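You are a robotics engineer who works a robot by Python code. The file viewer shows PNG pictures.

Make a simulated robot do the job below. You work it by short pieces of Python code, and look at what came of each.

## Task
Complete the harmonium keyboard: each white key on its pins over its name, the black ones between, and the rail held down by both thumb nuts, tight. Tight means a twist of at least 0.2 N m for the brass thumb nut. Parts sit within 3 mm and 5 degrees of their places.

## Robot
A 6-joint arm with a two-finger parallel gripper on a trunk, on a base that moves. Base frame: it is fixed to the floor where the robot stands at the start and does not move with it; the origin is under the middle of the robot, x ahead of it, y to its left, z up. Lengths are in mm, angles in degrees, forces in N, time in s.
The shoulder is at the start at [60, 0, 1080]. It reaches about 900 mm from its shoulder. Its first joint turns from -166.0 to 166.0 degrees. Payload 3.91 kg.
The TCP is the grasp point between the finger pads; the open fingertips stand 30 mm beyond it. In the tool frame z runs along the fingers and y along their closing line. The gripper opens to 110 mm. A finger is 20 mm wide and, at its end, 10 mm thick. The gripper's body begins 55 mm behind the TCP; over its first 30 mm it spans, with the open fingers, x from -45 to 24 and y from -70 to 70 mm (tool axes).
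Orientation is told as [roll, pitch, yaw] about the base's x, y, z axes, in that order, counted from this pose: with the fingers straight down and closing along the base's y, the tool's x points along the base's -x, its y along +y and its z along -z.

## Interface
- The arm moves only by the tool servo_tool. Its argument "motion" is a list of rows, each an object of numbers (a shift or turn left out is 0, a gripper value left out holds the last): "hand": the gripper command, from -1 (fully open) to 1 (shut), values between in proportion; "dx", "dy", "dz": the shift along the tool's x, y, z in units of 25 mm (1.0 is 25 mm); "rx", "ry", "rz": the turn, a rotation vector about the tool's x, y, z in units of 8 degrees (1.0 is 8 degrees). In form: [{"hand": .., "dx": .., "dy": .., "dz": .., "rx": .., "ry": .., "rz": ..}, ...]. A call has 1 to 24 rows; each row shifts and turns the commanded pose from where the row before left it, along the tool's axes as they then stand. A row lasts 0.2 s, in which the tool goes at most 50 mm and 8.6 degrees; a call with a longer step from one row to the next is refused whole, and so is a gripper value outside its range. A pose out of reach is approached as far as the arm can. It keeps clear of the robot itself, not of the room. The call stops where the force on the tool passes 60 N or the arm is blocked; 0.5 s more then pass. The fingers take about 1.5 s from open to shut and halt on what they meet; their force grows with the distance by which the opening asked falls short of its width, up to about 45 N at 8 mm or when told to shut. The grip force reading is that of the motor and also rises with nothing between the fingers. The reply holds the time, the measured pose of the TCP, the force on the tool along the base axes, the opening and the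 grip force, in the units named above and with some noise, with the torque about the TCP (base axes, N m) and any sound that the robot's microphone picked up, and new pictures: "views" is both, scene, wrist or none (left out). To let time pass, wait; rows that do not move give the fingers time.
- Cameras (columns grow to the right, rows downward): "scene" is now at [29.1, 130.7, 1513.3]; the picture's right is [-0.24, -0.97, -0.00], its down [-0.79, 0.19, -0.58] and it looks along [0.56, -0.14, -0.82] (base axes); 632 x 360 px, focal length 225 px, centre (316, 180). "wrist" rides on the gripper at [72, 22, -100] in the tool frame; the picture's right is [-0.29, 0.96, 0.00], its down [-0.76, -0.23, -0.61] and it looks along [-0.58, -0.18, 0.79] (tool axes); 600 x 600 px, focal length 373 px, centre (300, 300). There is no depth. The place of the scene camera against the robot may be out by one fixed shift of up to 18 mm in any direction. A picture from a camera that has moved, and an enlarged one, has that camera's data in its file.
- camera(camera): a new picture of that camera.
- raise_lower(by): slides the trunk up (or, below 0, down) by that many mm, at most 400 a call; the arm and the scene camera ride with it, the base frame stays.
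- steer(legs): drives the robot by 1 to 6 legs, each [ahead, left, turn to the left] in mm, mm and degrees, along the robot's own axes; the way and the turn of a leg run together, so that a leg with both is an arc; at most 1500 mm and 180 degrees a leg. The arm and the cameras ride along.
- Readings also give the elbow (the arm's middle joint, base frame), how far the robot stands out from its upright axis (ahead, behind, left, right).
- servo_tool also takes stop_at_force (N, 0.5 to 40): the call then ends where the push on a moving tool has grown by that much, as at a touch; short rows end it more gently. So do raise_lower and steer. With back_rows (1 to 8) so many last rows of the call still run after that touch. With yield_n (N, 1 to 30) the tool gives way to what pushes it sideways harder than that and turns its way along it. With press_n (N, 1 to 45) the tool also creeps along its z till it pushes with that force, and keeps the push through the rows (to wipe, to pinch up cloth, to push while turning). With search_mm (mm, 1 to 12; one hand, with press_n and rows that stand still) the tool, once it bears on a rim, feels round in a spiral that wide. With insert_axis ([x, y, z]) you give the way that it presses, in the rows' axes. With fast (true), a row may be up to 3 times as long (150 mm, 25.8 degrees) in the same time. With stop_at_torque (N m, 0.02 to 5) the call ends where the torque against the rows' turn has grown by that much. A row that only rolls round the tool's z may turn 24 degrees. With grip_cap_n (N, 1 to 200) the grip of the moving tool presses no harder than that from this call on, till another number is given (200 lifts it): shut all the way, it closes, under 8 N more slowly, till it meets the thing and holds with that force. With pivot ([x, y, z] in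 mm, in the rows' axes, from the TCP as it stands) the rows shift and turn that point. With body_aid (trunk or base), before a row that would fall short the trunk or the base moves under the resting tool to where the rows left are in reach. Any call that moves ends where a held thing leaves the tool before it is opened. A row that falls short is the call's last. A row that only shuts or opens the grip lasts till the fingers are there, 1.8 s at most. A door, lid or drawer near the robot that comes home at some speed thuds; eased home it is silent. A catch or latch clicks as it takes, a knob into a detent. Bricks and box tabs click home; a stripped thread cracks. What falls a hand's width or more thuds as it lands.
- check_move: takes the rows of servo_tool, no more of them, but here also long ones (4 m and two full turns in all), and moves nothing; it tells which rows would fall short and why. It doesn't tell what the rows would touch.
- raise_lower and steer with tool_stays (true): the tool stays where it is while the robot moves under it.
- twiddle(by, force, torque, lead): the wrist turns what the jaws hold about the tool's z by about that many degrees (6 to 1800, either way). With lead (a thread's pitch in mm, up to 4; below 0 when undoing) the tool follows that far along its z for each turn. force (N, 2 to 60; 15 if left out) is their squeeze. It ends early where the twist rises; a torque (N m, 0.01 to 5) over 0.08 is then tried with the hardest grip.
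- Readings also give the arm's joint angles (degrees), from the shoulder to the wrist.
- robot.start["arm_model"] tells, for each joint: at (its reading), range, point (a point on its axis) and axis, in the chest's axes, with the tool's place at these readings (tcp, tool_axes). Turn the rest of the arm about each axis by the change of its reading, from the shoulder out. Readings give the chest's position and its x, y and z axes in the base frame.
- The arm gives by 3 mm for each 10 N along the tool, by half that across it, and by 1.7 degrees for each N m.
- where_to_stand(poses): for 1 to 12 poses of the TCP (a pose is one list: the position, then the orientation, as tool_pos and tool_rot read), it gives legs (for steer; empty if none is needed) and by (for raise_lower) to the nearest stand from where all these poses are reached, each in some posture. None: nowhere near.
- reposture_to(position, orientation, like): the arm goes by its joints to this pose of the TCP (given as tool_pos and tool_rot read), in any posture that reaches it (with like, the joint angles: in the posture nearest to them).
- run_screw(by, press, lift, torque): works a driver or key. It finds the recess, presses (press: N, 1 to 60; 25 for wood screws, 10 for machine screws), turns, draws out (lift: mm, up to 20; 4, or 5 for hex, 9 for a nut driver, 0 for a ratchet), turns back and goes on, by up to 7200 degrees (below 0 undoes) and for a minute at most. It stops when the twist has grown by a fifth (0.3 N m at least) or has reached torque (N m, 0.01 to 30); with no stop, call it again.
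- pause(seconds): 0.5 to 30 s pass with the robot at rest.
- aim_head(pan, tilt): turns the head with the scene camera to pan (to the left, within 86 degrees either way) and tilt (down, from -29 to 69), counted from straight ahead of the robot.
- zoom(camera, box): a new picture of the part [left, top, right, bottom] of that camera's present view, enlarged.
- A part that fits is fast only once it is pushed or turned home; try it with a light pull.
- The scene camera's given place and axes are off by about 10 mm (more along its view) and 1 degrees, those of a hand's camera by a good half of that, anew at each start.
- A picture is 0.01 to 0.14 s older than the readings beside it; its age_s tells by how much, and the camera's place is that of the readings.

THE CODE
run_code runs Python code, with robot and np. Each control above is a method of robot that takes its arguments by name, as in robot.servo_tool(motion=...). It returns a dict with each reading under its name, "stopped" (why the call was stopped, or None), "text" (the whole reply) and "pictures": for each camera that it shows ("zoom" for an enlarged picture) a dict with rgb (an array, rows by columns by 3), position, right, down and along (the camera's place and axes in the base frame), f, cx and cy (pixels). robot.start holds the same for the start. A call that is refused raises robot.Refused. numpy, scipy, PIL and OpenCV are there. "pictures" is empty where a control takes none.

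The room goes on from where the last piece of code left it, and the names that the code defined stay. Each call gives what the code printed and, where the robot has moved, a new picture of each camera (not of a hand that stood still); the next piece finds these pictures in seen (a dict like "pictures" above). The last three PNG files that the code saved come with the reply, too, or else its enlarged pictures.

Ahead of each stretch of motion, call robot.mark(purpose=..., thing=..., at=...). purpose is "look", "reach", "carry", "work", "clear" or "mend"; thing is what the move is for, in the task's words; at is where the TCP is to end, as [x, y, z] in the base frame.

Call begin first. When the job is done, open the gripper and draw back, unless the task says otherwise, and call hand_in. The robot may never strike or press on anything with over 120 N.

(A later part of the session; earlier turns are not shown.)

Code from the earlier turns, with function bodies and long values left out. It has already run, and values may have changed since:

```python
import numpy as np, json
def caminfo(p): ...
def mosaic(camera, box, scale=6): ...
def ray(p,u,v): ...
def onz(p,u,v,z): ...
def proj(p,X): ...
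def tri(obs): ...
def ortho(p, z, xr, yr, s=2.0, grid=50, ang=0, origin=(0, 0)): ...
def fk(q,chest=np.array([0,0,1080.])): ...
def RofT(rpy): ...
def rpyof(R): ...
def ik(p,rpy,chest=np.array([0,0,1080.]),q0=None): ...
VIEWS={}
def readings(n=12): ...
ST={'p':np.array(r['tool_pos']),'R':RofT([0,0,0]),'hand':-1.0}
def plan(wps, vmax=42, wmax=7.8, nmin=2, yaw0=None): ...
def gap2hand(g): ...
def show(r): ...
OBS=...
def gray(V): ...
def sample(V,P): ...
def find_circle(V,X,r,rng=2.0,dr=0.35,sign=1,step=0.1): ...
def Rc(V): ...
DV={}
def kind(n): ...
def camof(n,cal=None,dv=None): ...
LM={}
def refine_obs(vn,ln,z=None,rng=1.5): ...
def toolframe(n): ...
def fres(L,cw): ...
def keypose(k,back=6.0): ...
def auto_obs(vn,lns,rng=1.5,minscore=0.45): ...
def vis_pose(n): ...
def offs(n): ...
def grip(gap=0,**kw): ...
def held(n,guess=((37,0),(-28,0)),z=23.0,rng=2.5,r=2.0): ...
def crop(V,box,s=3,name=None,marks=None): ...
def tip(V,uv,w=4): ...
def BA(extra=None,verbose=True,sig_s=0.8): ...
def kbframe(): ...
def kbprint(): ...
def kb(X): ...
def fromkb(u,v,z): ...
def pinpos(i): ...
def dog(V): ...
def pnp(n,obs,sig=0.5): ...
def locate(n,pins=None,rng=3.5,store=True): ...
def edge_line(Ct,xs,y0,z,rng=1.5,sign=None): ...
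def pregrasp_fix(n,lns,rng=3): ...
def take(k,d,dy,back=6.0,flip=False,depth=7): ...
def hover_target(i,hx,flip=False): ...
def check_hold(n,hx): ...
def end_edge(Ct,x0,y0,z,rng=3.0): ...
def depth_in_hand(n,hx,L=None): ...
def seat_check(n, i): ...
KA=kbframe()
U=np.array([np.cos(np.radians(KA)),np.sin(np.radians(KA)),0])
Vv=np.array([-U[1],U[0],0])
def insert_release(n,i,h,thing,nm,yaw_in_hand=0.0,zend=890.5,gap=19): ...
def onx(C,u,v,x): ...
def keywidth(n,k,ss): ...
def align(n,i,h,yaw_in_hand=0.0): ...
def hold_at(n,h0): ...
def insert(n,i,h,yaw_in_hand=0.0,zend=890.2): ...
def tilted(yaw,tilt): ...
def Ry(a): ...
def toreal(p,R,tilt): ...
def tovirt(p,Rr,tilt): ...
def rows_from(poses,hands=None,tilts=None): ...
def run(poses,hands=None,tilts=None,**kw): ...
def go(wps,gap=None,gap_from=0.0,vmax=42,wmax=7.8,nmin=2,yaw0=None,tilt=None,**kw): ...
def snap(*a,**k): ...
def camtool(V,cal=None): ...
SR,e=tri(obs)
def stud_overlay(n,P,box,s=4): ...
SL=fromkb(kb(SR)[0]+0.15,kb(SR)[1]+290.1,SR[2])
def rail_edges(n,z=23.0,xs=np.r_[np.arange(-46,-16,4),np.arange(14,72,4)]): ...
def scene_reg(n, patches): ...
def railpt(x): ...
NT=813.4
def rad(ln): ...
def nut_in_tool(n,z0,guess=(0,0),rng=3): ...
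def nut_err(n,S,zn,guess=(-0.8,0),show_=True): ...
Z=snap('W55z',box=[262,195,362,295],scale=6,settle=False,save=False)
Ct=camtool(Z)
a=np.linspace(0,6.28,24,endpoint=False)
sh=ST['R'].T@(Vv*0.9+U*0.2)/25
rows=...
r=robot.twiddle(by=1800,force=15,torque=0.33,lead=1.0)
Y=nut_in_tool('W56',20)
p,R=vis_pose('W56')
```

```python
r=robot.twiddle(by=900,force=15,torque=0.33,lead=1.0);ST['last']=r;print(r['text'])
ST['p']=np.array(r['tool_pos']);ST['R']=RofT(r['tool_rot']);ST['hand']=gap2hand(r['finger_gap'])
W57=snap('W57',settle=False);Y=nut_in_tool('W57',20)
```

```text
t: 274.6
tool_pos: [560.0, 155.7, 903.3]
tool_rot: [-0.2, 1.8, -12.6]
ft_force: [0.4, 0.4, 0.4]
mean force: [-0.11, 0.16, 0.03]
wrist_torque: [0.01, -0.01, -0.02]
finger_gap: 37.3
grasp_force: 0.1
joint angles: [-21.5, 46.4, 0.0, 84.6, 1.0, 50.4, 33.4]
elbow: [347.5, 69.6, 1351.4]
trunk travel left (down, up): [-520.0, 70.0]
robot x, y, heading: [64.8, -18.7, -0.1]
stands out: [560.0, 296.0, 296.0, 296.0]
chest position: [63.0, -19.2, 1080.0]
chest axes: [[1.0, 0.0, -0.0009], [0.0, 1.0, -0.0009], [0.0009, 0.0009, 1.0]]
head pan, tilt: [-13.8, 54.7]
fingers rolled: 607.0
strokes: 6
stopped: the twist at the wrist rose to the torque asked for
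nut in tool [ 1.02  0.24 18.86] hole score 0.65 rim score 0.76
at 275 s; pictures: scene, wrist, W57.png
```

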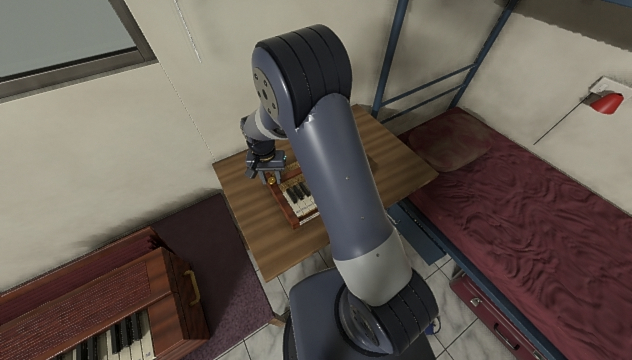

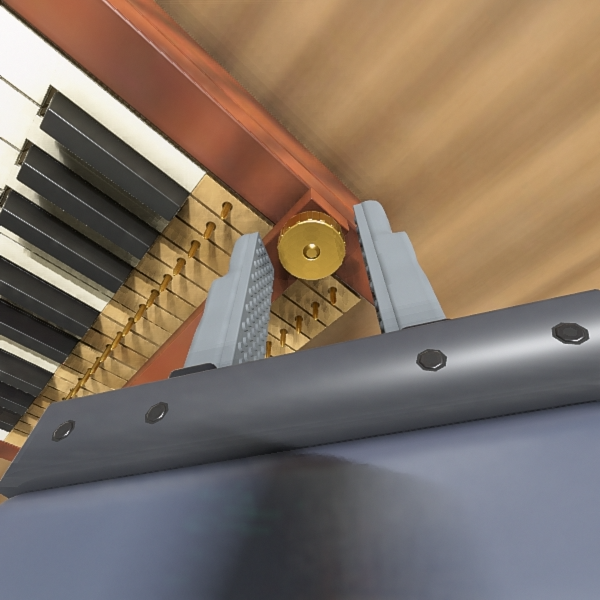

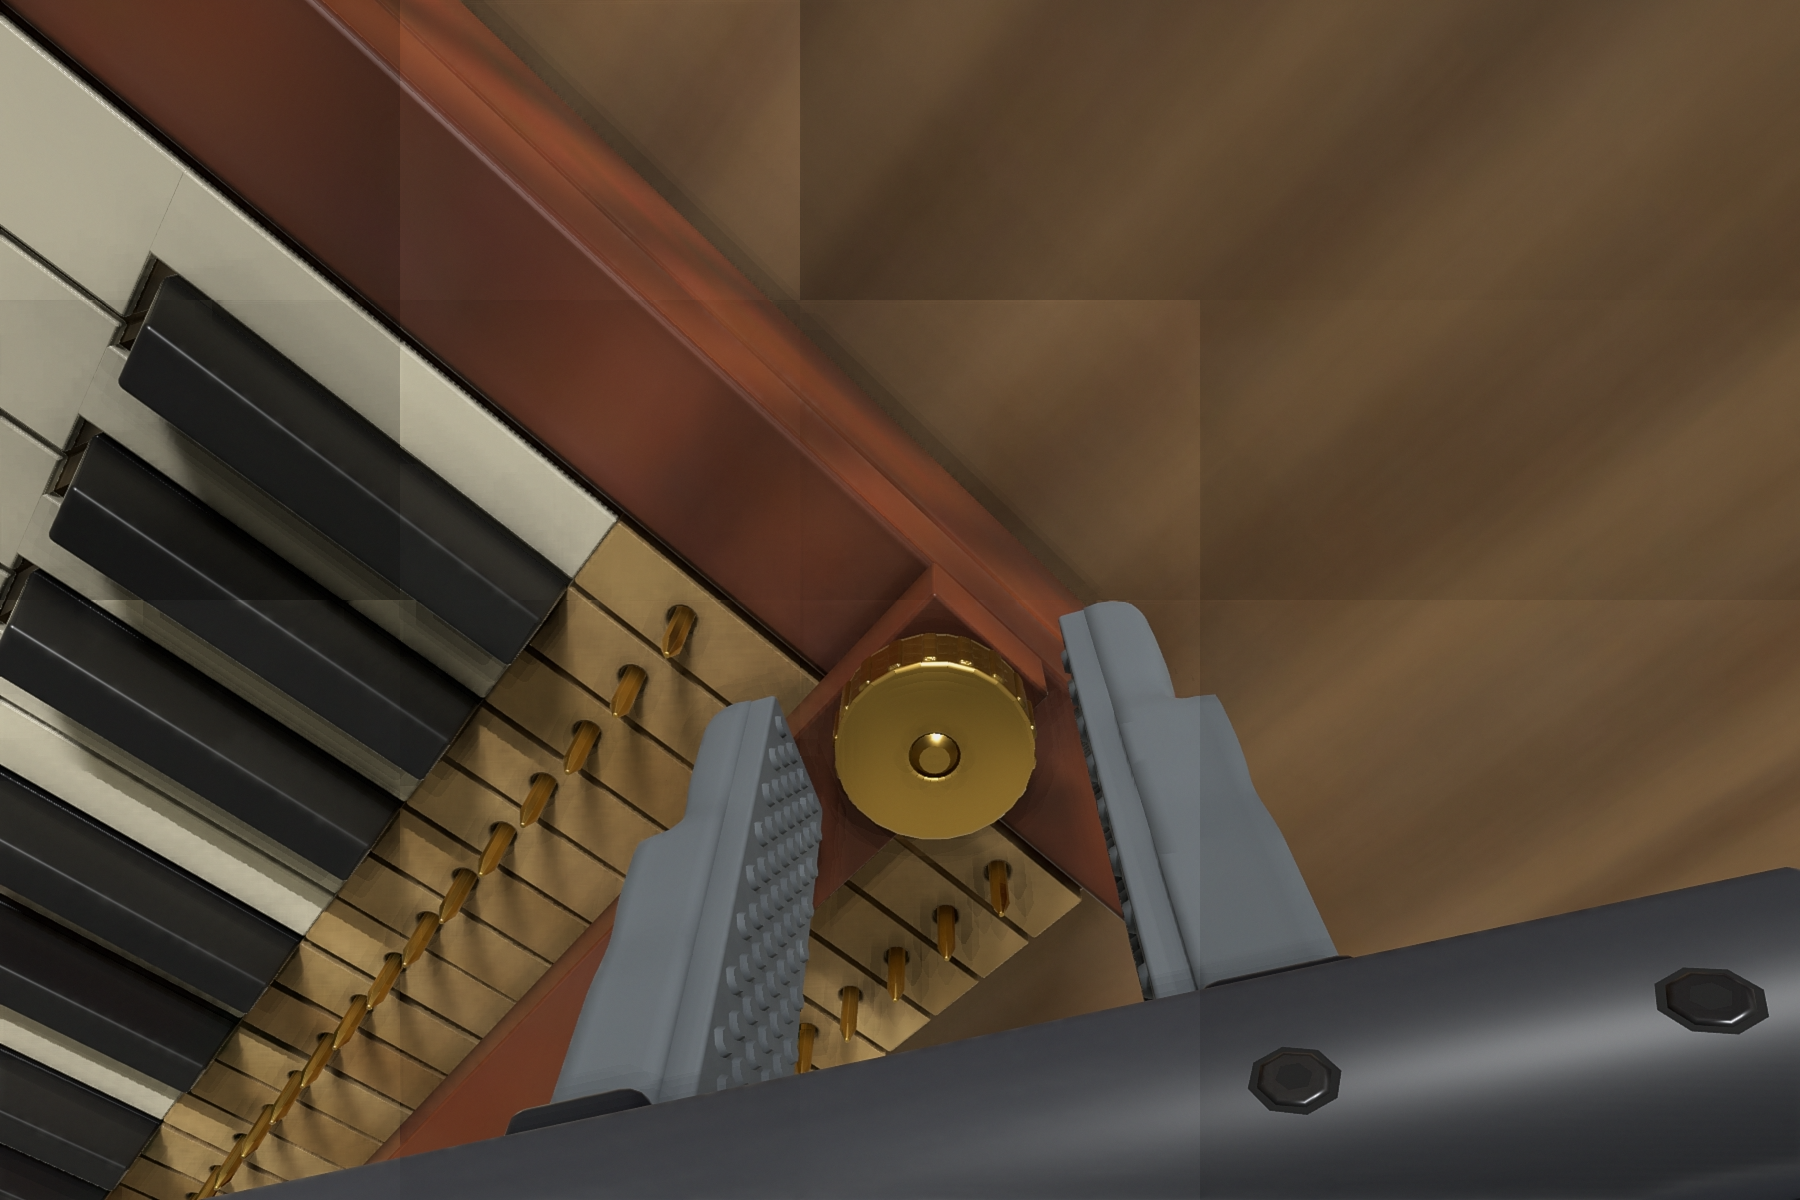

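```python
c=onz(camof('W4'),*OBS['W4']['N2'],NT);print(c,kb(c),LM['N2'])
robot.mark(purpose='reach',thing='brass thumb nut (right)',at=[float(c[0]),float(c[1]),NT+21])
p0=ST['p'].copy();k0=kb(p0);k1=kb(c);e0=rpyof(ST['R'])
r=go([[*fromkb(k0[0]-1,k0[1]-1,p0[2]+27),e0[0]*0.6,e0[1]*0.6,e0[2]+1],[*fromkb(490,-140,945),0,0,3],[*fromkb(k1[0]+8,k1[1]+14,912),0,0,KA-2],[c[0],c[1],866,0,0,KA]],gap=42,gap_from=0.2)
W58=snap('W58')
p,R=vis_pose('W58');Y=nut_in_tool('W58',p[2]-NT)
```

```text
[ 450.24119765 -152.94913221  813.4       ] [ 379.63618963 -286.33361071  813.4       ] [ 450.20113663 -152.69995585  813.77960019]
rows 11 aim [ 450.24 -152.95  866.  ]
t 277.2 pos [449.2, -151.9, 866.1] rot [0.1, 0.0, 17.9] F [0.2, 0.1, -0.3] T [0.0, -0.01, 0.01] gap 42.1 grip 0.0 stopped None q [22.0, 40.2, 0.0, 110.1, 0.2, 29.8, -40.1]
    ["joints allow a turn about the tool's z of: [210.0, -130.0]"]
rest [449.2, -151.7, 866.4] [0.0, 0.0, 17.8] gap 42.1 err [-1.04  1.25  0.4 ] ['mean force: [0.19, 0.3, -0.18]']
nut in tool [ 0.1  -1.52 52.3 ] hole score 0.78 rim score 0.82
at 278 s; pictures: scene, wrist, W58.png
```

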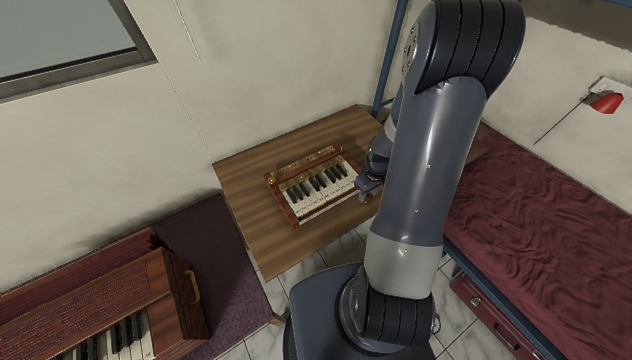

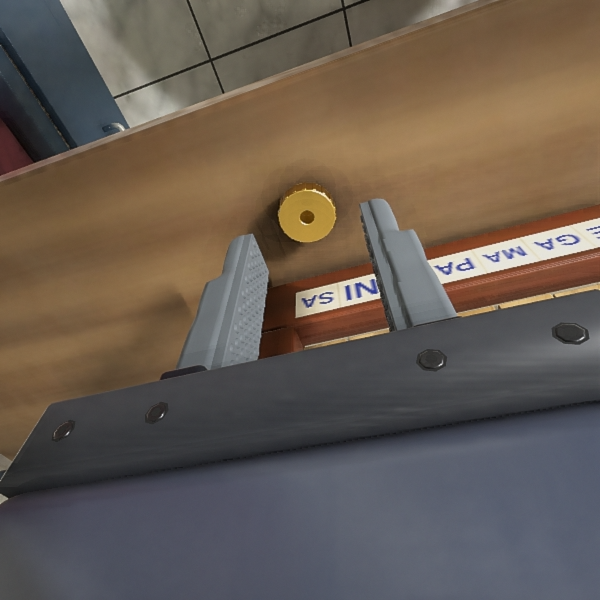

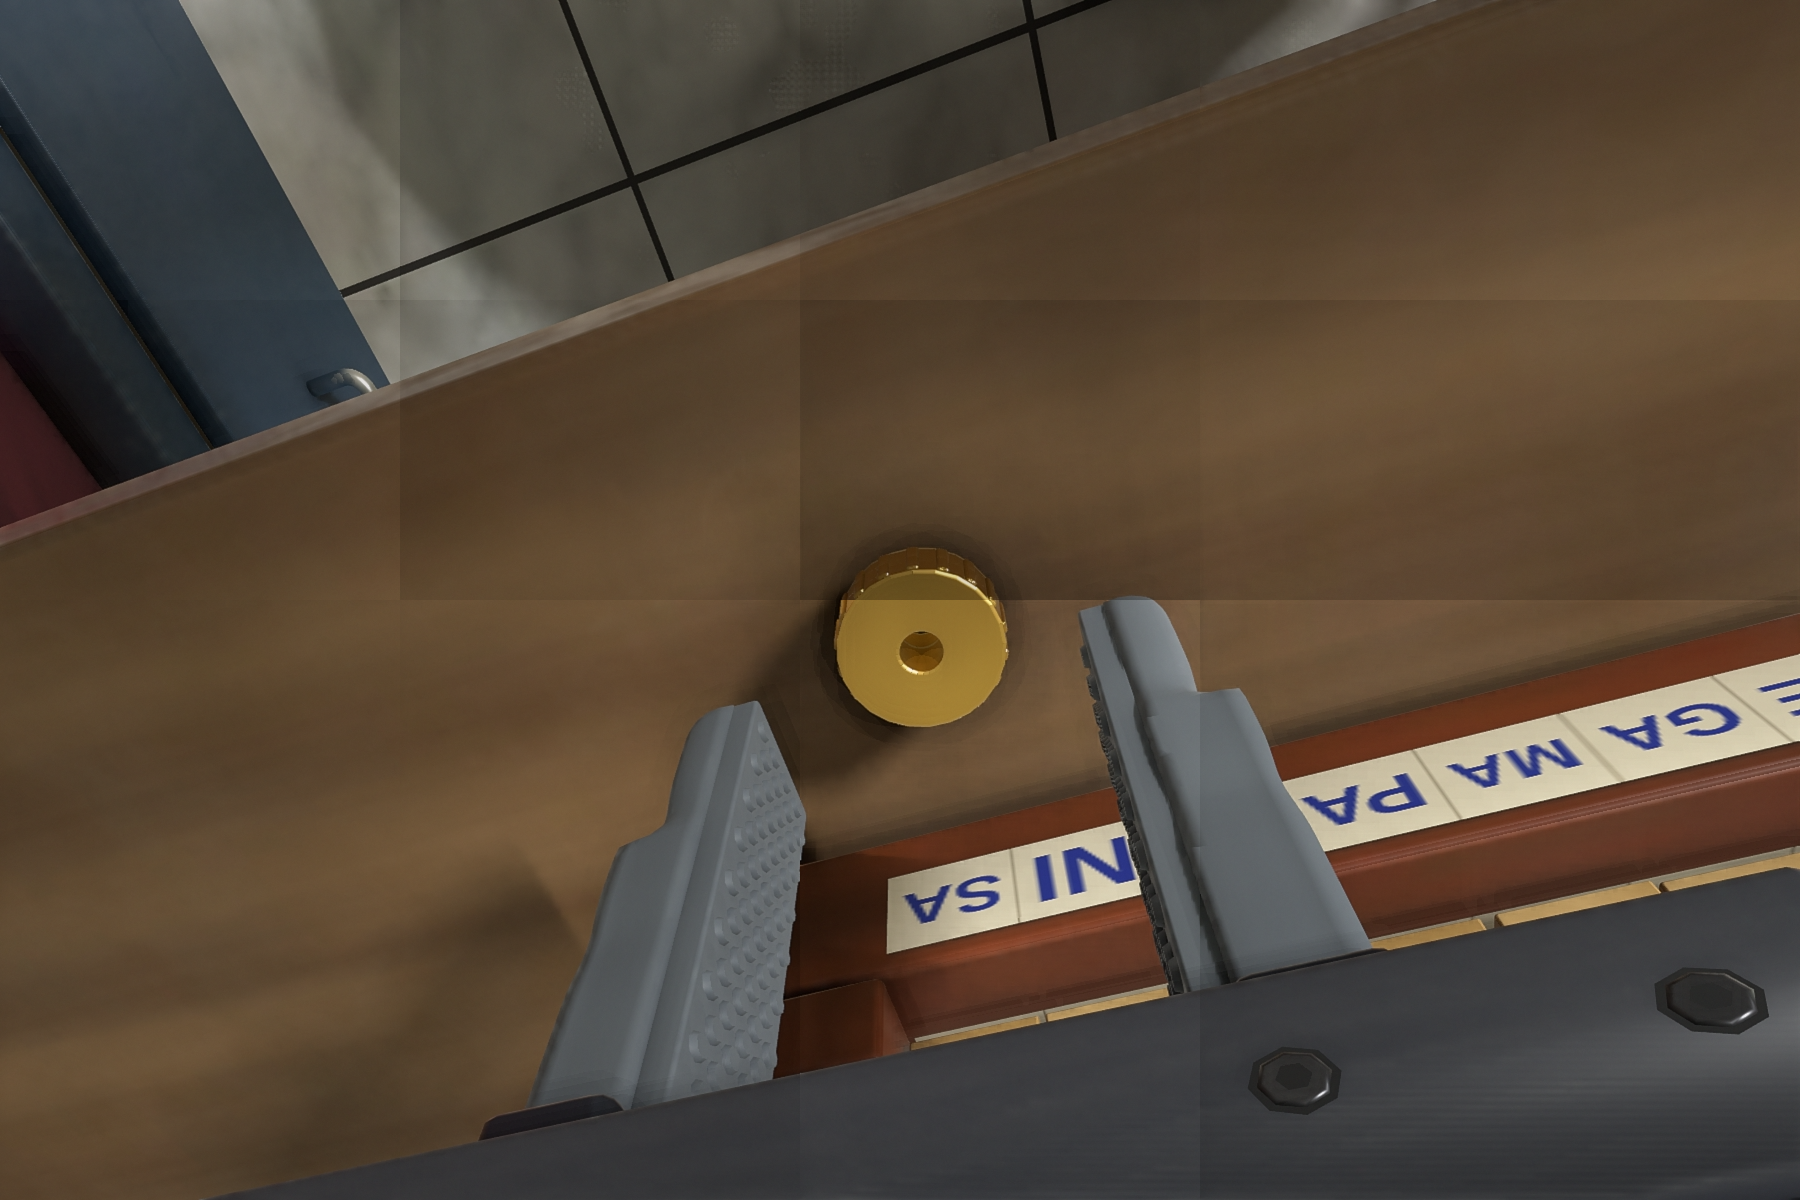

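```python
t=ST['p']+ST['R']@np.array([-0.3,-1.3,31.2])
poses=plan([[*t,KA]],vmax=15,nmin=3);hands=[gap2hand(36)]*len(poses)
poses+=[poses[-1]]*3;hands+=[gap2hand(36),1.0,1.0]
r=run(poses,hands,grip_cap_n=25)
W59=snap('W59',box=[200,130,420,340],scale=4,settle=False);Y=nut_in_tool('W59',20.5)
```

```text
rows 6 aim [ 450.93 -154.09  834.8 ]
t 280.1 pos [450.4, -153.6, 834.5] rot [-0.1, 0.0, 17.8] F [0.4, -0.7, 1.3] T [-0.03, 0.02, -0.01] gap 23.3 grip 22.1 stopped None q [22.1, 45.4, 0.0, 109.4, 0.0, 25.0, -39.9]
    ['mean force: [-0.28, 0.0, 0.61]', "joints allow a turn about the tool's z of: [210.0, -130.0]"]
nut in tool [ 0.55  0.14 20.73] hole score 0.71 rim score 0.49
at 280 s; pictures: scene, wrist, W59.png
```

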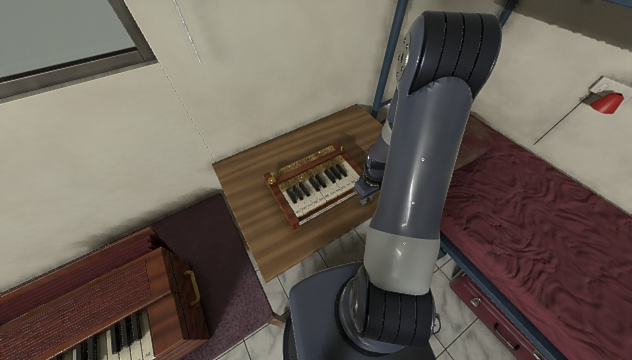

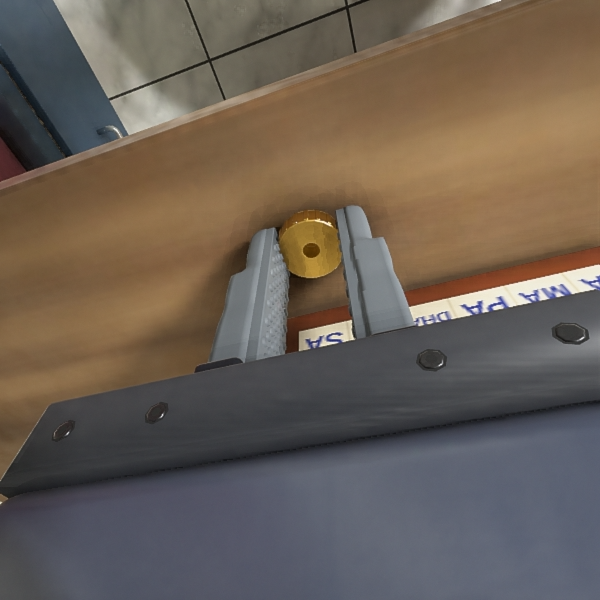

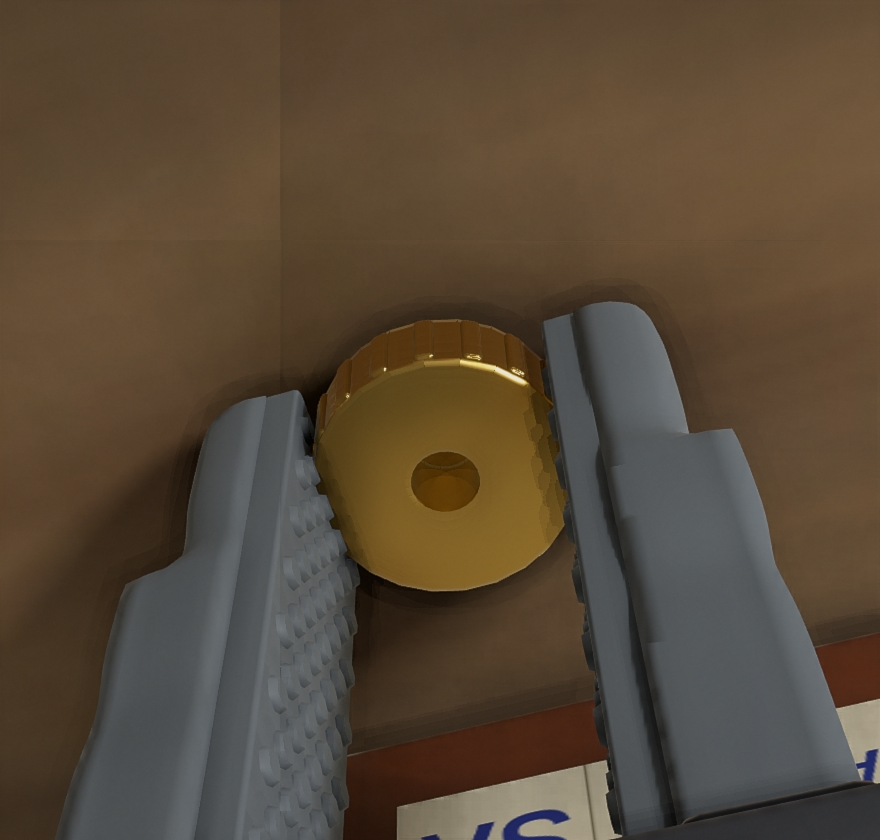

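```python
t=SR+U*1.7-Vv*0.8;t[2]=924
robot.mark(purpose='carry',thing='brass thumb nut (right)',at=[float(SR[0]),float(SR[1]),909])
p0=ST['p'].copy();k0=kb(p0);k1=kb(t)
r=go([[p0[0],p0[1],p0[2]+50,KA],[*fromkb(k0[0]+35,k0[1]-6,925),KA],[*fromkb(k1[0]-35,k1[1]+5,938),KA],[*t,KA]],vmax=32)
W60=snap('W60');e,p,Y=nut_err('W60',SR,20.7,guess=(0.5,0))
```

```text
rows 11 aim [ 652.47 -119.2   924.  ]
t 282.8 pos [650.9, -120.5, 924.6] rot [-0.1, 0.1, 17.8] F [0.6, -0.1, -0.9] T [0.02, -0.01, 0.01] gap 23.3 grip 22.0 stopped None q [10.7, 51.5, 0.0, 69.9, 0.0, 58.5, -28.5]
    ["joints allow a turn about the tool's z of: [200.0, -140.0]"]
rest [651.2, -120.0, 924.4] [-0.1, 0.1, 17.8] gap 23.3 err [-1.27 -0.8   0.4 ] ['mean force: [0.12, -0.18, -0.63]']
located with 13 tips rms 0.32 dv [-0.22 -0.4   0.54  0.01 -0.11  0.02] ['F13', 'F14', 'F15', 'F16', 'F17', 'F18', 'K12', 'K13', 'K14', 'K15', 'K16', 'K17', 'K18']
hole in tool [ 0.64  0.11 20.7 ] 0.96 tcp [ 581.6  -317.22  923.42] [-0.02 -0.14 17.88] nut bottom - stud top (u,v,z) [ 0.49 -0.27  3.94] cmd-vis [ 0.66 -0.43  0.58]
at 283 s; pictures: scene, wrist, W60.png, c.png
```

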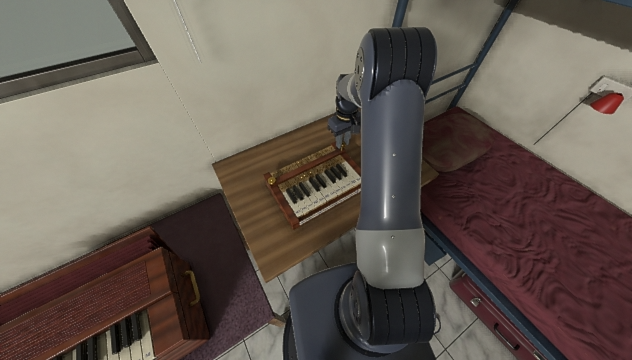

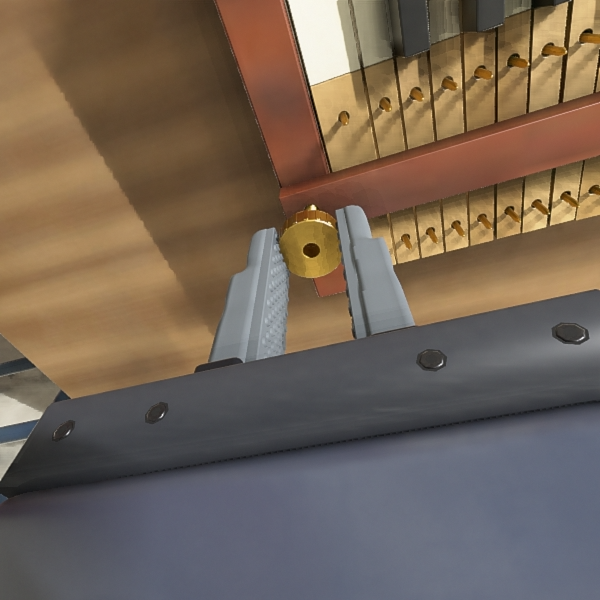

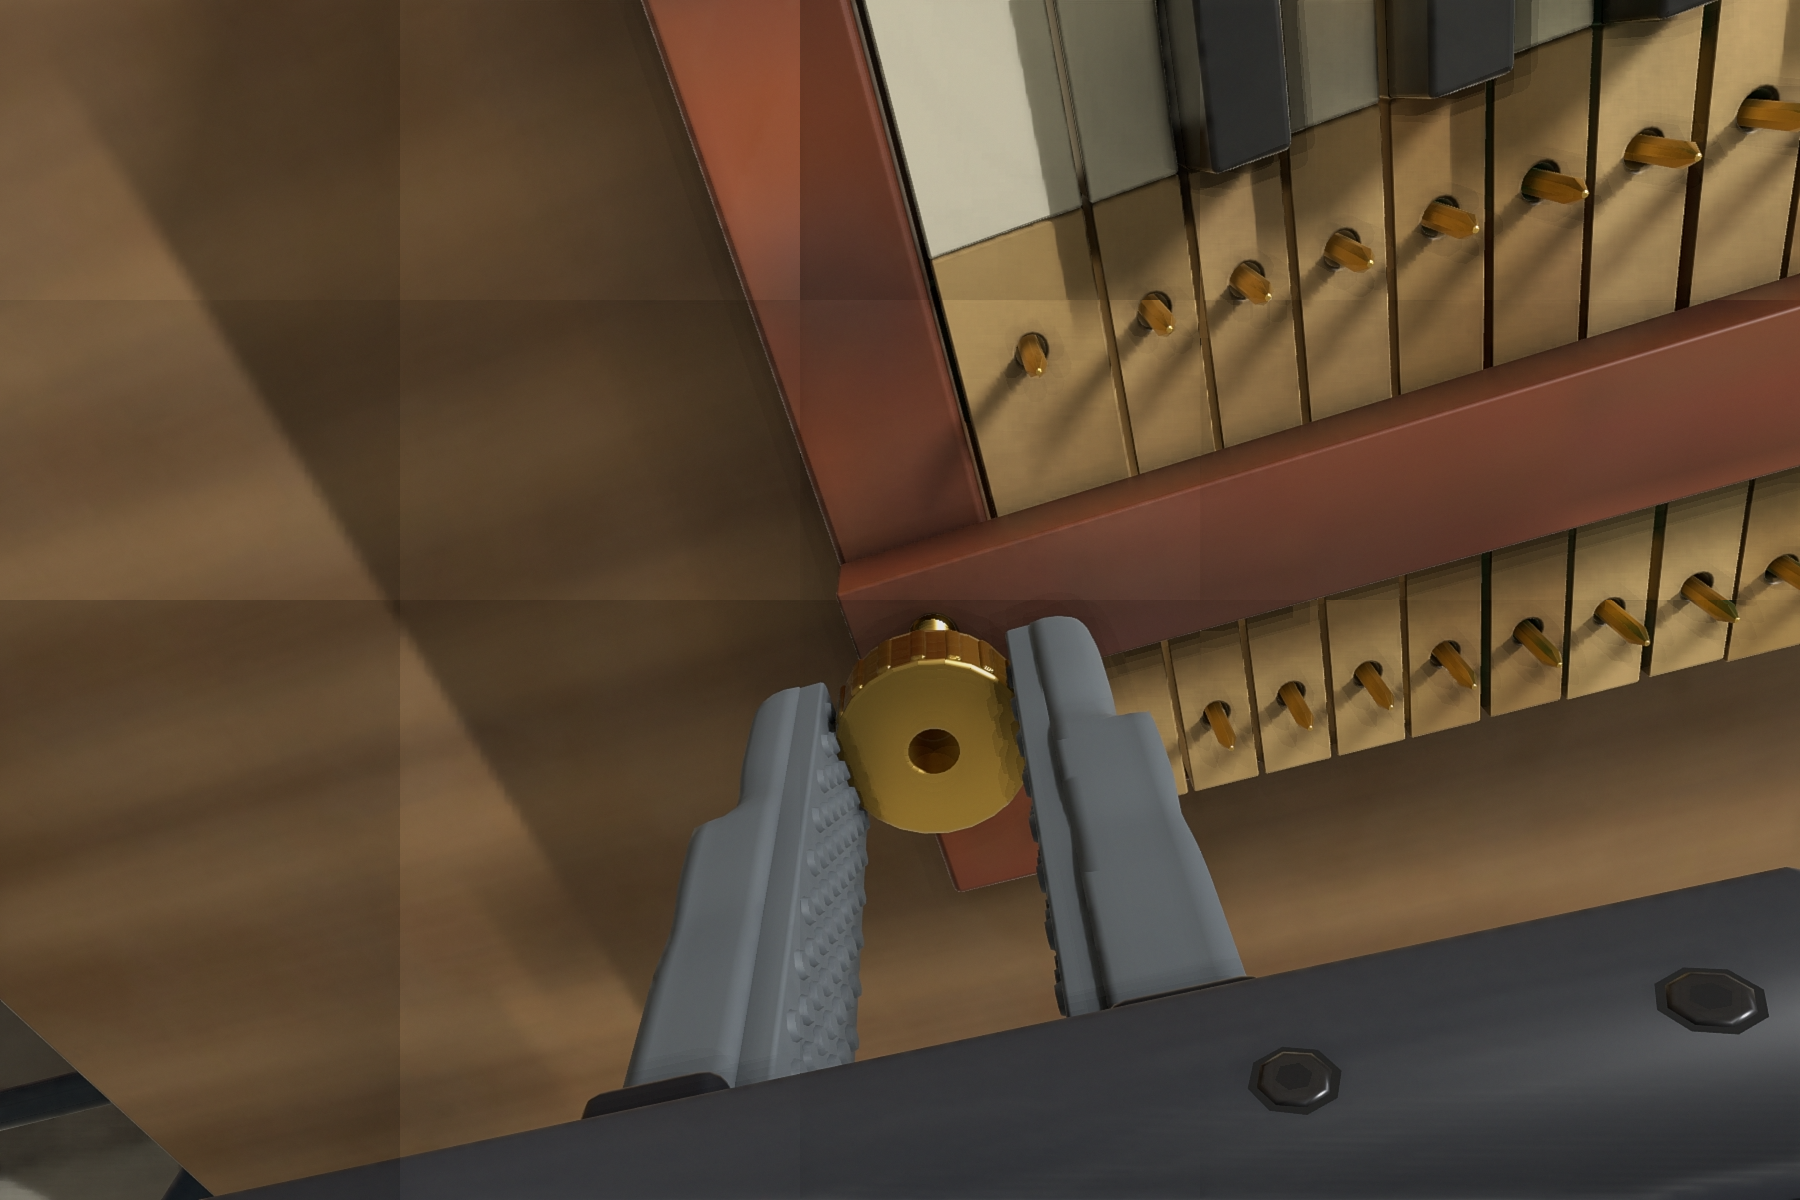

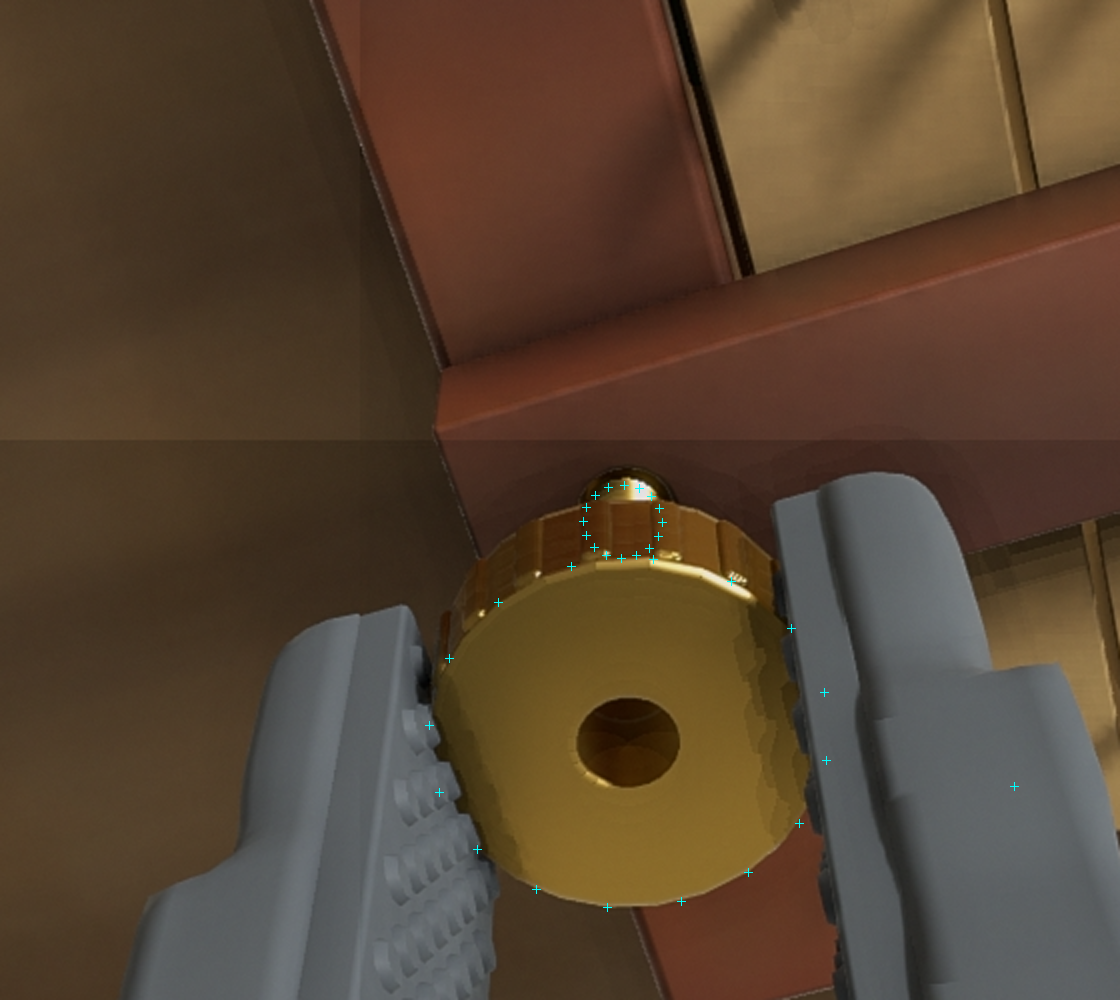

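```python
p0=ST['p']-U*0.2+Vv*0.25;Rk=ST['R'].copy()
poses=[(p0-[0,0,dz],Rk) for dz in [1.5,3,4.5,6.5,9,11.5,13,14.5,16,17.5]]
r=run(poses,stop_at_force=4)
if r['stopped']: ST['p']=np.array([p0[0],p0[1],r['tool_pos'][2]]);ST['R']=Rk
W61=snap('W61',save=False);e,p,Y=nut_err('W61',SR,20.7,guess=(0.5,0))
```

```text
rows 10 aim [ 652.21 -119.02  906.5 ]
t 284.8 pos [651.1, -119.9, 919.4] rot [0.2, 0.1, 17.8] F [-1.5, 1.3, -1.3] T [0.09, 0.03, -0.01] gap 23.3 grip 22.0 stopped stopped in row 5: the force on the tool changed by as much as was asked; the commanded pose now lies on the row's line, as far along as the tool got q [10.7, 52.1, 0.0, 69.8, 0.1, 58.3, -28.6]
    ["joints allow a turn about the tool's z of: [200.0, -140.0]", "stopped in row 5: the force on the tool changed by as much as was asked; the commanded pose now lies on the row's line, as far along as the tool got"]
rest [651.1, -120.0, 919.5] [0.2, 0.1, 17.8] gap 23.3 err [-1.11 -0.98  0.1 ] ['mean force: [-1.9, 1.95, -1.12]']
located with 13 tips rms 0.34 dv [-0.64 -0.35  0.63  0.04 -0.15 -0.05] ['F13', 'F14', 'F15', 'F16', 'F17', 'F18', 'K12', 'K13', 'K14', 'K15', 'K16', 'K17', 'K18']
hole in tool [ 0.64  0.14 20.7 ] 0.98 tcp [ 581.37 -317.29  919.2 ] [ 0.14 -0.02 17.89] nut bottom - stud top (u,v,z) [ 0.18 -0.21 -0.27] cmd-vis [ 0.69 -0.12  0.2 ]
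at 285 s; pictures: scene, wrist, c.png
```

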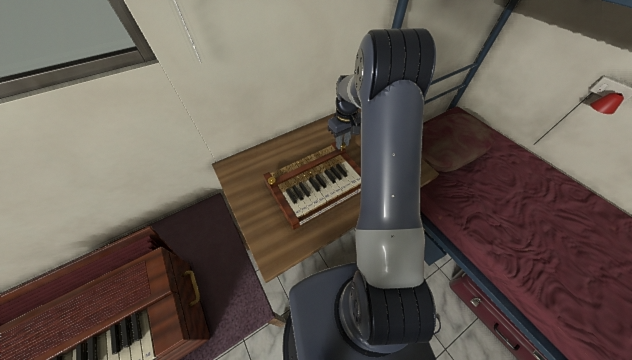

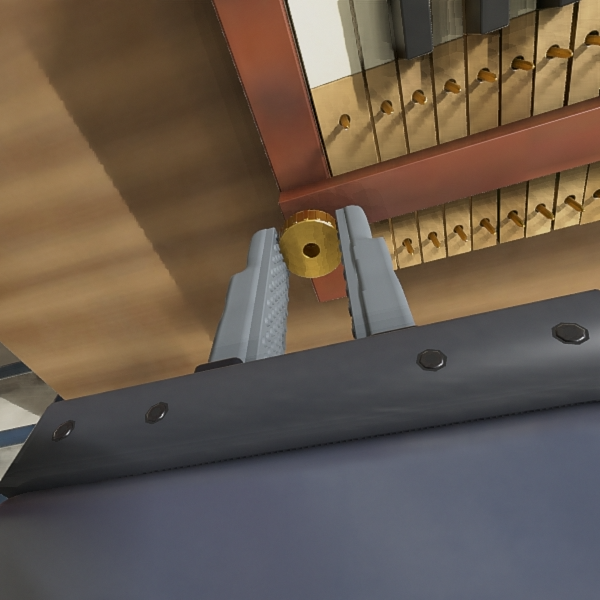

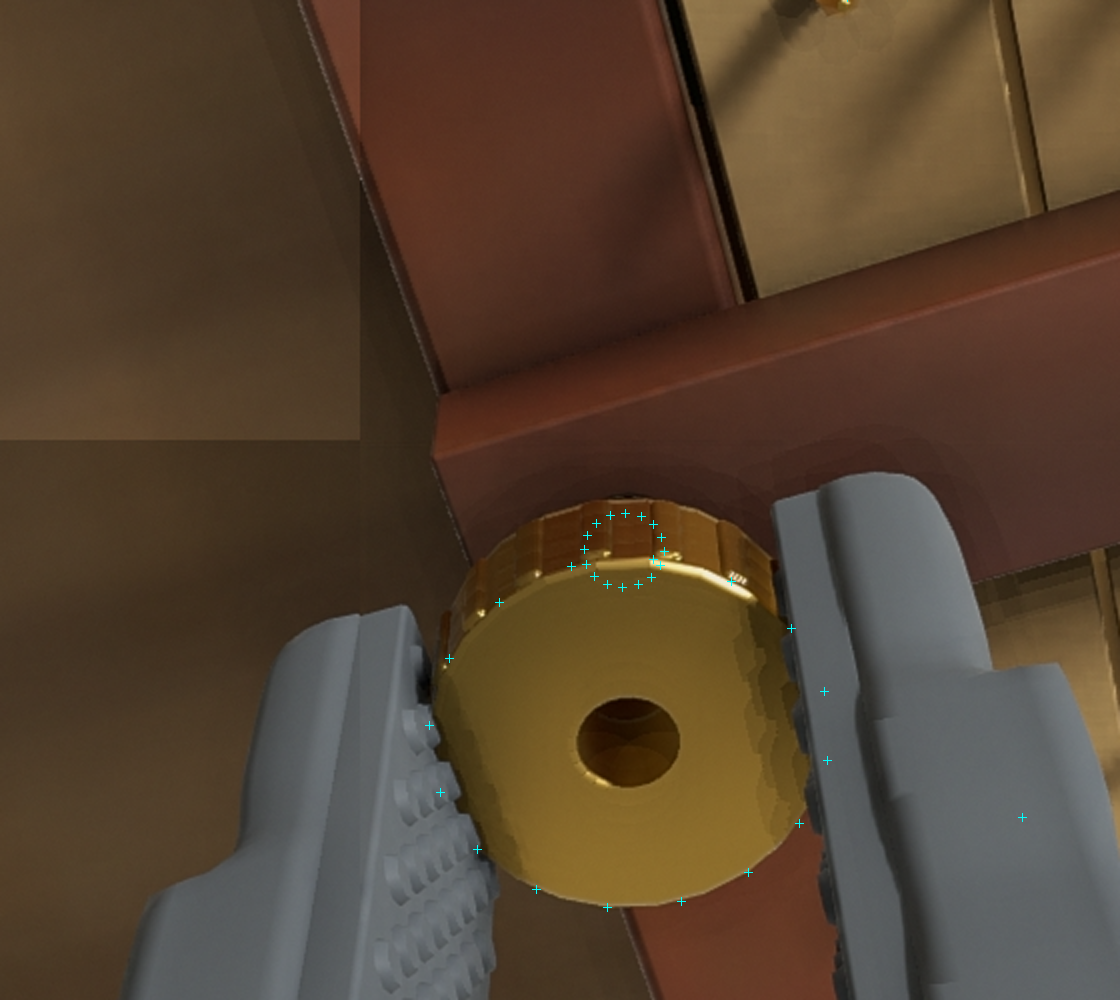

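```python
import inspect
print(ST)
r=robot.camera(camera='wrist')
print(r['text'])
from PIL import Image
Image.fromarray(r['pictures']['wrist']['rgb']).save('/tmp/w_now.png')
```

```text
{'p': array([ 652.20616425, -119.02343465,  919.4       ]), 'R': array([[-0.94963419, -0.31336068,  0.        ],
       [-0.31336068,  0.94963419,  0.        ],
       [ 0.        ,  0.        , -1.        ]]), 'hand': 1.0, 'last': {'stopped': None, 'text': 't: 285.3\ntool_pos: [651.1, -120.0, 919.5]\ntool_rot: [0.2, 0.1, 17.8]\nft_force: [-1.3, 1.5, -0.7]\nmean force: [-1.9, 1.95, -1.12]\nwrist_torque: [0.08, 0.09, -0.03]\nfinger_gap: 23.3\ngrasp_force: 21.8\njoint angles: [10.7, 52.1, 0.0, 69.8, 0.1, 58.3, -28.6]\nelbow: [388.2, -71.0, 1327.9]\ntrunk travel left (down, up): [-520.0, 70.0]\nrobot x, y, heading: [64.8, -18.7, -0.1]\nstands out: [639.0, 296.0, 296.0, 296.0]\nchest position: [63.5, -19.8, 1079.8]\nchest axes: [[1.0, 0.0, -0.001], [0.0, 1.0, -0.0003], [0.001, 0.0003, 1.0]]\nhead pan, tilt: [-13.8, 54.7]', 't': 285.3, 'tool_pos': [651.1, -120.0, 919.5], 'tool_rot': [0.2, 0.1, 17.8], 'ft_force': [-1.3, 1.5, -0.7], 'mean force': [-1.9, 1.95, -1.12], 'wrist_torque': [0.08, 0.09, -0.03], 'finger_gap': 23.3, 'grasp_force': 21.8, 'joint angles': [10.7, 52.1, 0.0, 69.8, 0.1, 58.3, -28.6], 'elbow': [388.2, -71.0, 1327.9], 'trunk travel left (down, up)': [-520.0, 70.0], 'robot x, y, heading': [64.8, -18.7, -0.1], 'stands out': [639.0, 296.0, 296.0, 296.0], 'chest position': [63.5, -19.8, 1079.8], 'chest axes': [[1.0, 0.0, -0.001], [0.0, 1.0, -0.0003], [0.001, 0.0003, 1.0]], 'head pan, tilt': [-13.8, 54.7], 'pictures': {}}, 'tilt': 0.0}
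taken
at 285 s; pictures: w_now.png
```

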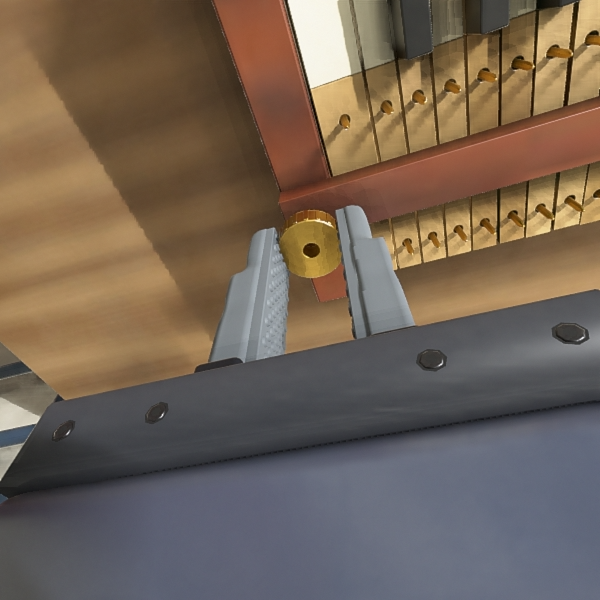

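```python
robot.mark(purpose='carry',thing='brass thumb nut (right)',at=[650.8,-119.5,909])
p=ST['p'].copy()
q=p+np.array([-0.3,0.35,0])
poses=[(np.r_[q[:2],z],ST['R']) for z in [918.8,917.3,915.5,913.5,911.5,910.0,909.0,908.3]]
r=run(poses,stop_at_force=6)
print(r['text'])
```

```text
rows 8 aim [ 651.91 -118.67  908.3 ]
t 287.4 pos [651.1, -118.0, 908.3] rot [0.1, 0.1, 17.8] F [-3.5, -0.3, -1.0] T [0.09, 0.08, -0.02] gap 23.3 grip 21.9 stopped stopped in row 8: the force on the tool changed by as much as was asked; the commanded pose now lies on the row's line, as far along as the tool got q [10.6, 53.0, 0.0, 70.1, 0.0, 57.0, -28.4]
    ["joints allow a turn about the tool's z of: [200.0, -140.0]", "stopped in row 8: the force on the tool changed by as much as was asked; the commanded pose now lies on the row's line, as far along as the tool got"]
t: 287.4
tool_pos: [651.1, -118.0, 908.3]
tool_rot: [0.1, 0.1, 17.8]
ft_force: [-3.5, -0.3, -1.0]
wrist_torque: [0.09, 0.08, -0.02]
finger_gap: 23.3
grasp_force: 21.9
joint angles: [10.6, 53.0, 0.0, 70.1, 0.0, 57.0, -28.4]
elbow: [388.8, -73.3, 1320.3]
joints allow a turn about the tool's z of: [200.0, -140.0]
trunk travel left (down, up): [-520.0, 70.0]
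robot x, y, heading: [64.8, -18.8, -0.1]
stands out: [639.0, 296.0, 296.0, 296.0]
chest position: [63.3, -20.0, 1079.8]
chest axes: [[1.0, -0.0001, -0.0008], [0.0001, 1.0, -0.0002], [0.0008, 0.0002, 1.0]]
head pan, tilt: [-13.8, 54.7]
stopped in row 8: the force on the tool changed by as much as was asked; the commanded pose now lies on the row's line, as far along as the tool got
at 287 s; pictures: scene, wrist
```

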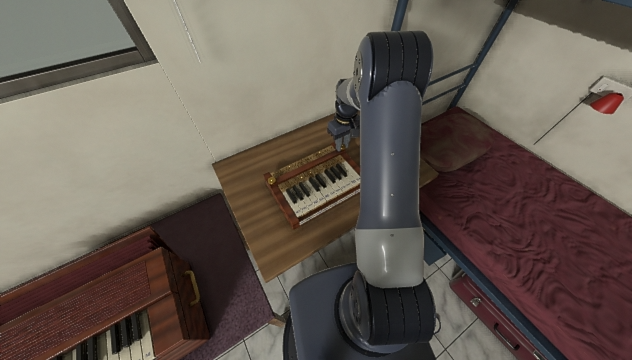

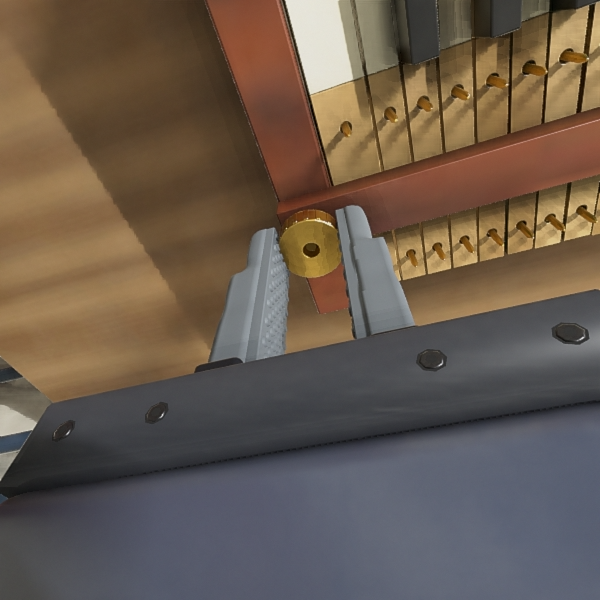

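```python
V=snap('W62',[180,0,600,330],3) if False else None
print({k:(v.keys() if hasattr(v,'keys') else type(v)) for k,v in list(VIEWS.items())[-2:]})
print(VIEWS['W61'].get('box'),VIEWS['W61']['rgb'].shape, VIEWS['W61']['f'],VIEWS['W61']['cx'],VIEWS['W61']['cy'])
```

```text
{'W60': dict_keys(['position', 'right', 'down', 'along', 'f', 'cx', 'cy', 'age_s', 'rgb', 'tp', 'tr', 'gap', 'tilt', 'g', 'D']), 'W61': dict_keys(['position', 'right', 'down', 'along', 'f', 'cx', 'cy', 'age_s', 'rgb', 'tp', 'tr', 'gap', 'tilt', 'g', 'D'])}
None (1200, 1800, 3) 1120.1999999999998 900.0 900.0
at 287 s; pictures: none, as the robot has not moved
```

```python
V=snap('W62',save=False)
e,p,Y=nut_err('W62',SR,20.7,guess=(0.5,0))
print(ST['p'])
```

```text
rest [651.1, -118.0, 908.3] [0.1, 0.1, 17.8] gap 23.3 err [0. 0. 0.] ['mean force: [-3.86, -0.28, -0.89]']
located with 11 tips rms 0.18 dv [ 0.38  0.43  0.43  0.04 -0.06 -0.06] ['F13', 'F14', 'F15', 'F16', 'F17', 'F18', 'K13', 'K14', 'K16', 'K17', 'K18']
hole in tool [ 0.83  0.17 20.7 ] 0.99 tcp [ 580.96 -316.66  909.28] [ 0.02 -0.05 17.86] nut bottom - stud top (u,v,z) [ -0.4    0.38 -10.2 ] cmd-vis [ 0.37  0.57 -0.98]
[ 651.1 -118.   908.3]
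at 288 s; pictures: scene, wrist, c.png
```

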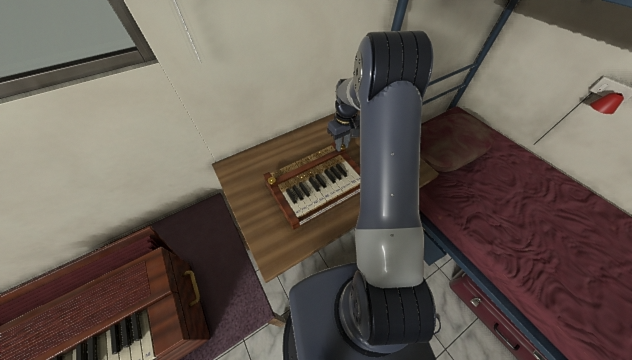

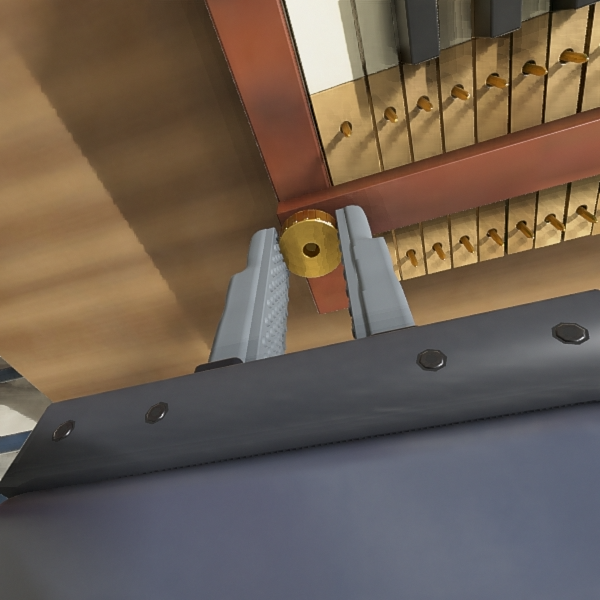

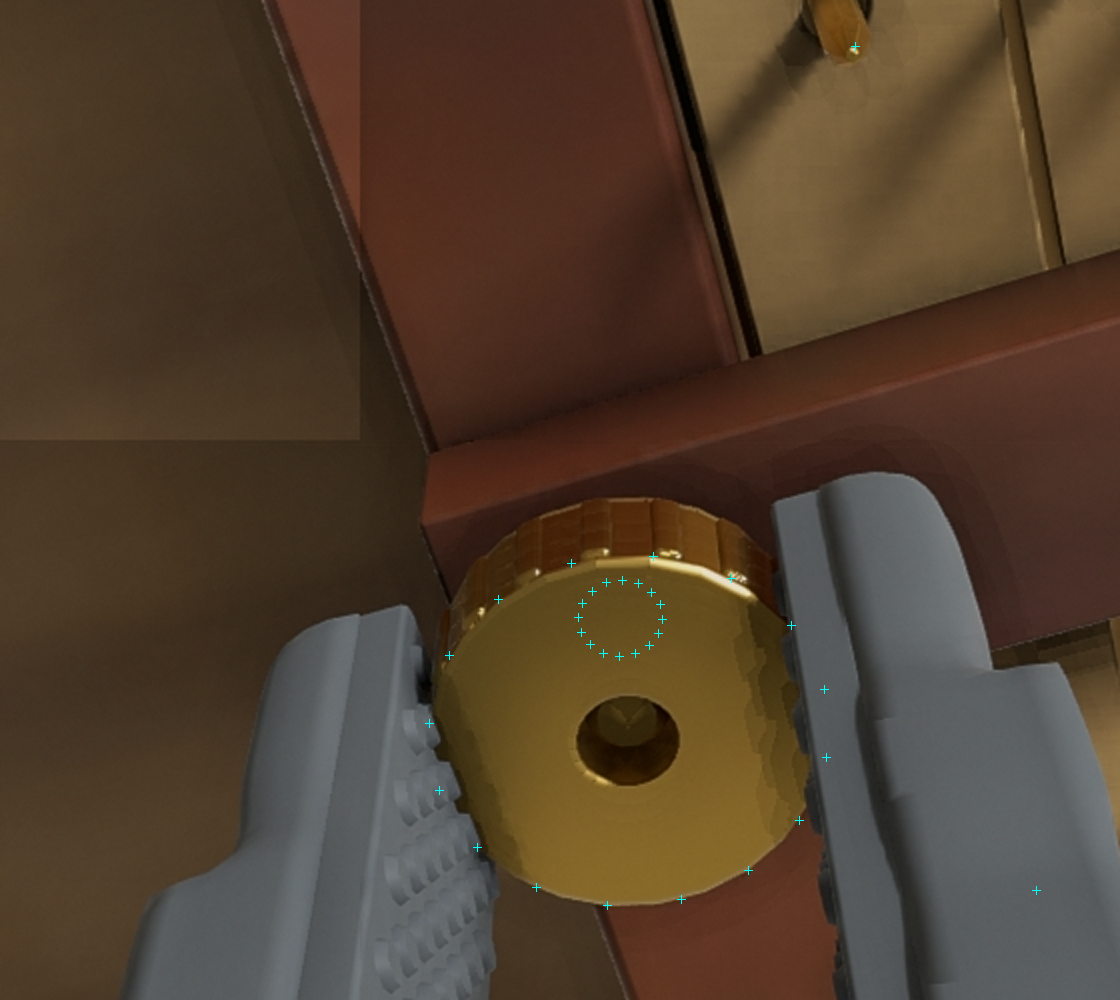

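```python
robot.mark(purpose='work',thing='brass thumb nut (right)',at=[650.6,-119,904])
c=np.array([0.7,0.15])
rows=[]
sh=(ST['R'].T@np.array([-0.4,0,0]))[:2]
for i,a in enumerate([12,22,23,23,23,23,23,19,12]):
    t=np.radians(a);Rz=np.array([[np.cos(t),-np.sin(t)],[np.sin(t),np.cos(t)]])
    d=c-Rz@c+(sh if i==0 else 0)
    rows.append({'hand':1.0,'dx':float(d[0]/25),'dy':float(d[1]/25),'rz':a/8})
try:
    r=robot.servo_tool(motion=rows,press_n=3,stop_at_torque=0.15,grip_cap_n=20)
    show(r);ST['last']=r
except robot.Refused as e: print('refused',e)
```

```text
t 290.3 pos [652.2, -119.3, 909.3] rot [0.0, 0.0, -161.8] F [0.9, 2.9, 3.0] T [0.03, -0.01, 0.01] gap 23.3 grip 21.7 stopped None q [10.7, 52.9, 0.0, 70.4, 0.0, 56.6, 151.1]
    ["joints allow a turn about the tool's z of: [20.0, -320.0]"]
at 290 s; pictures: scene, wrist
```

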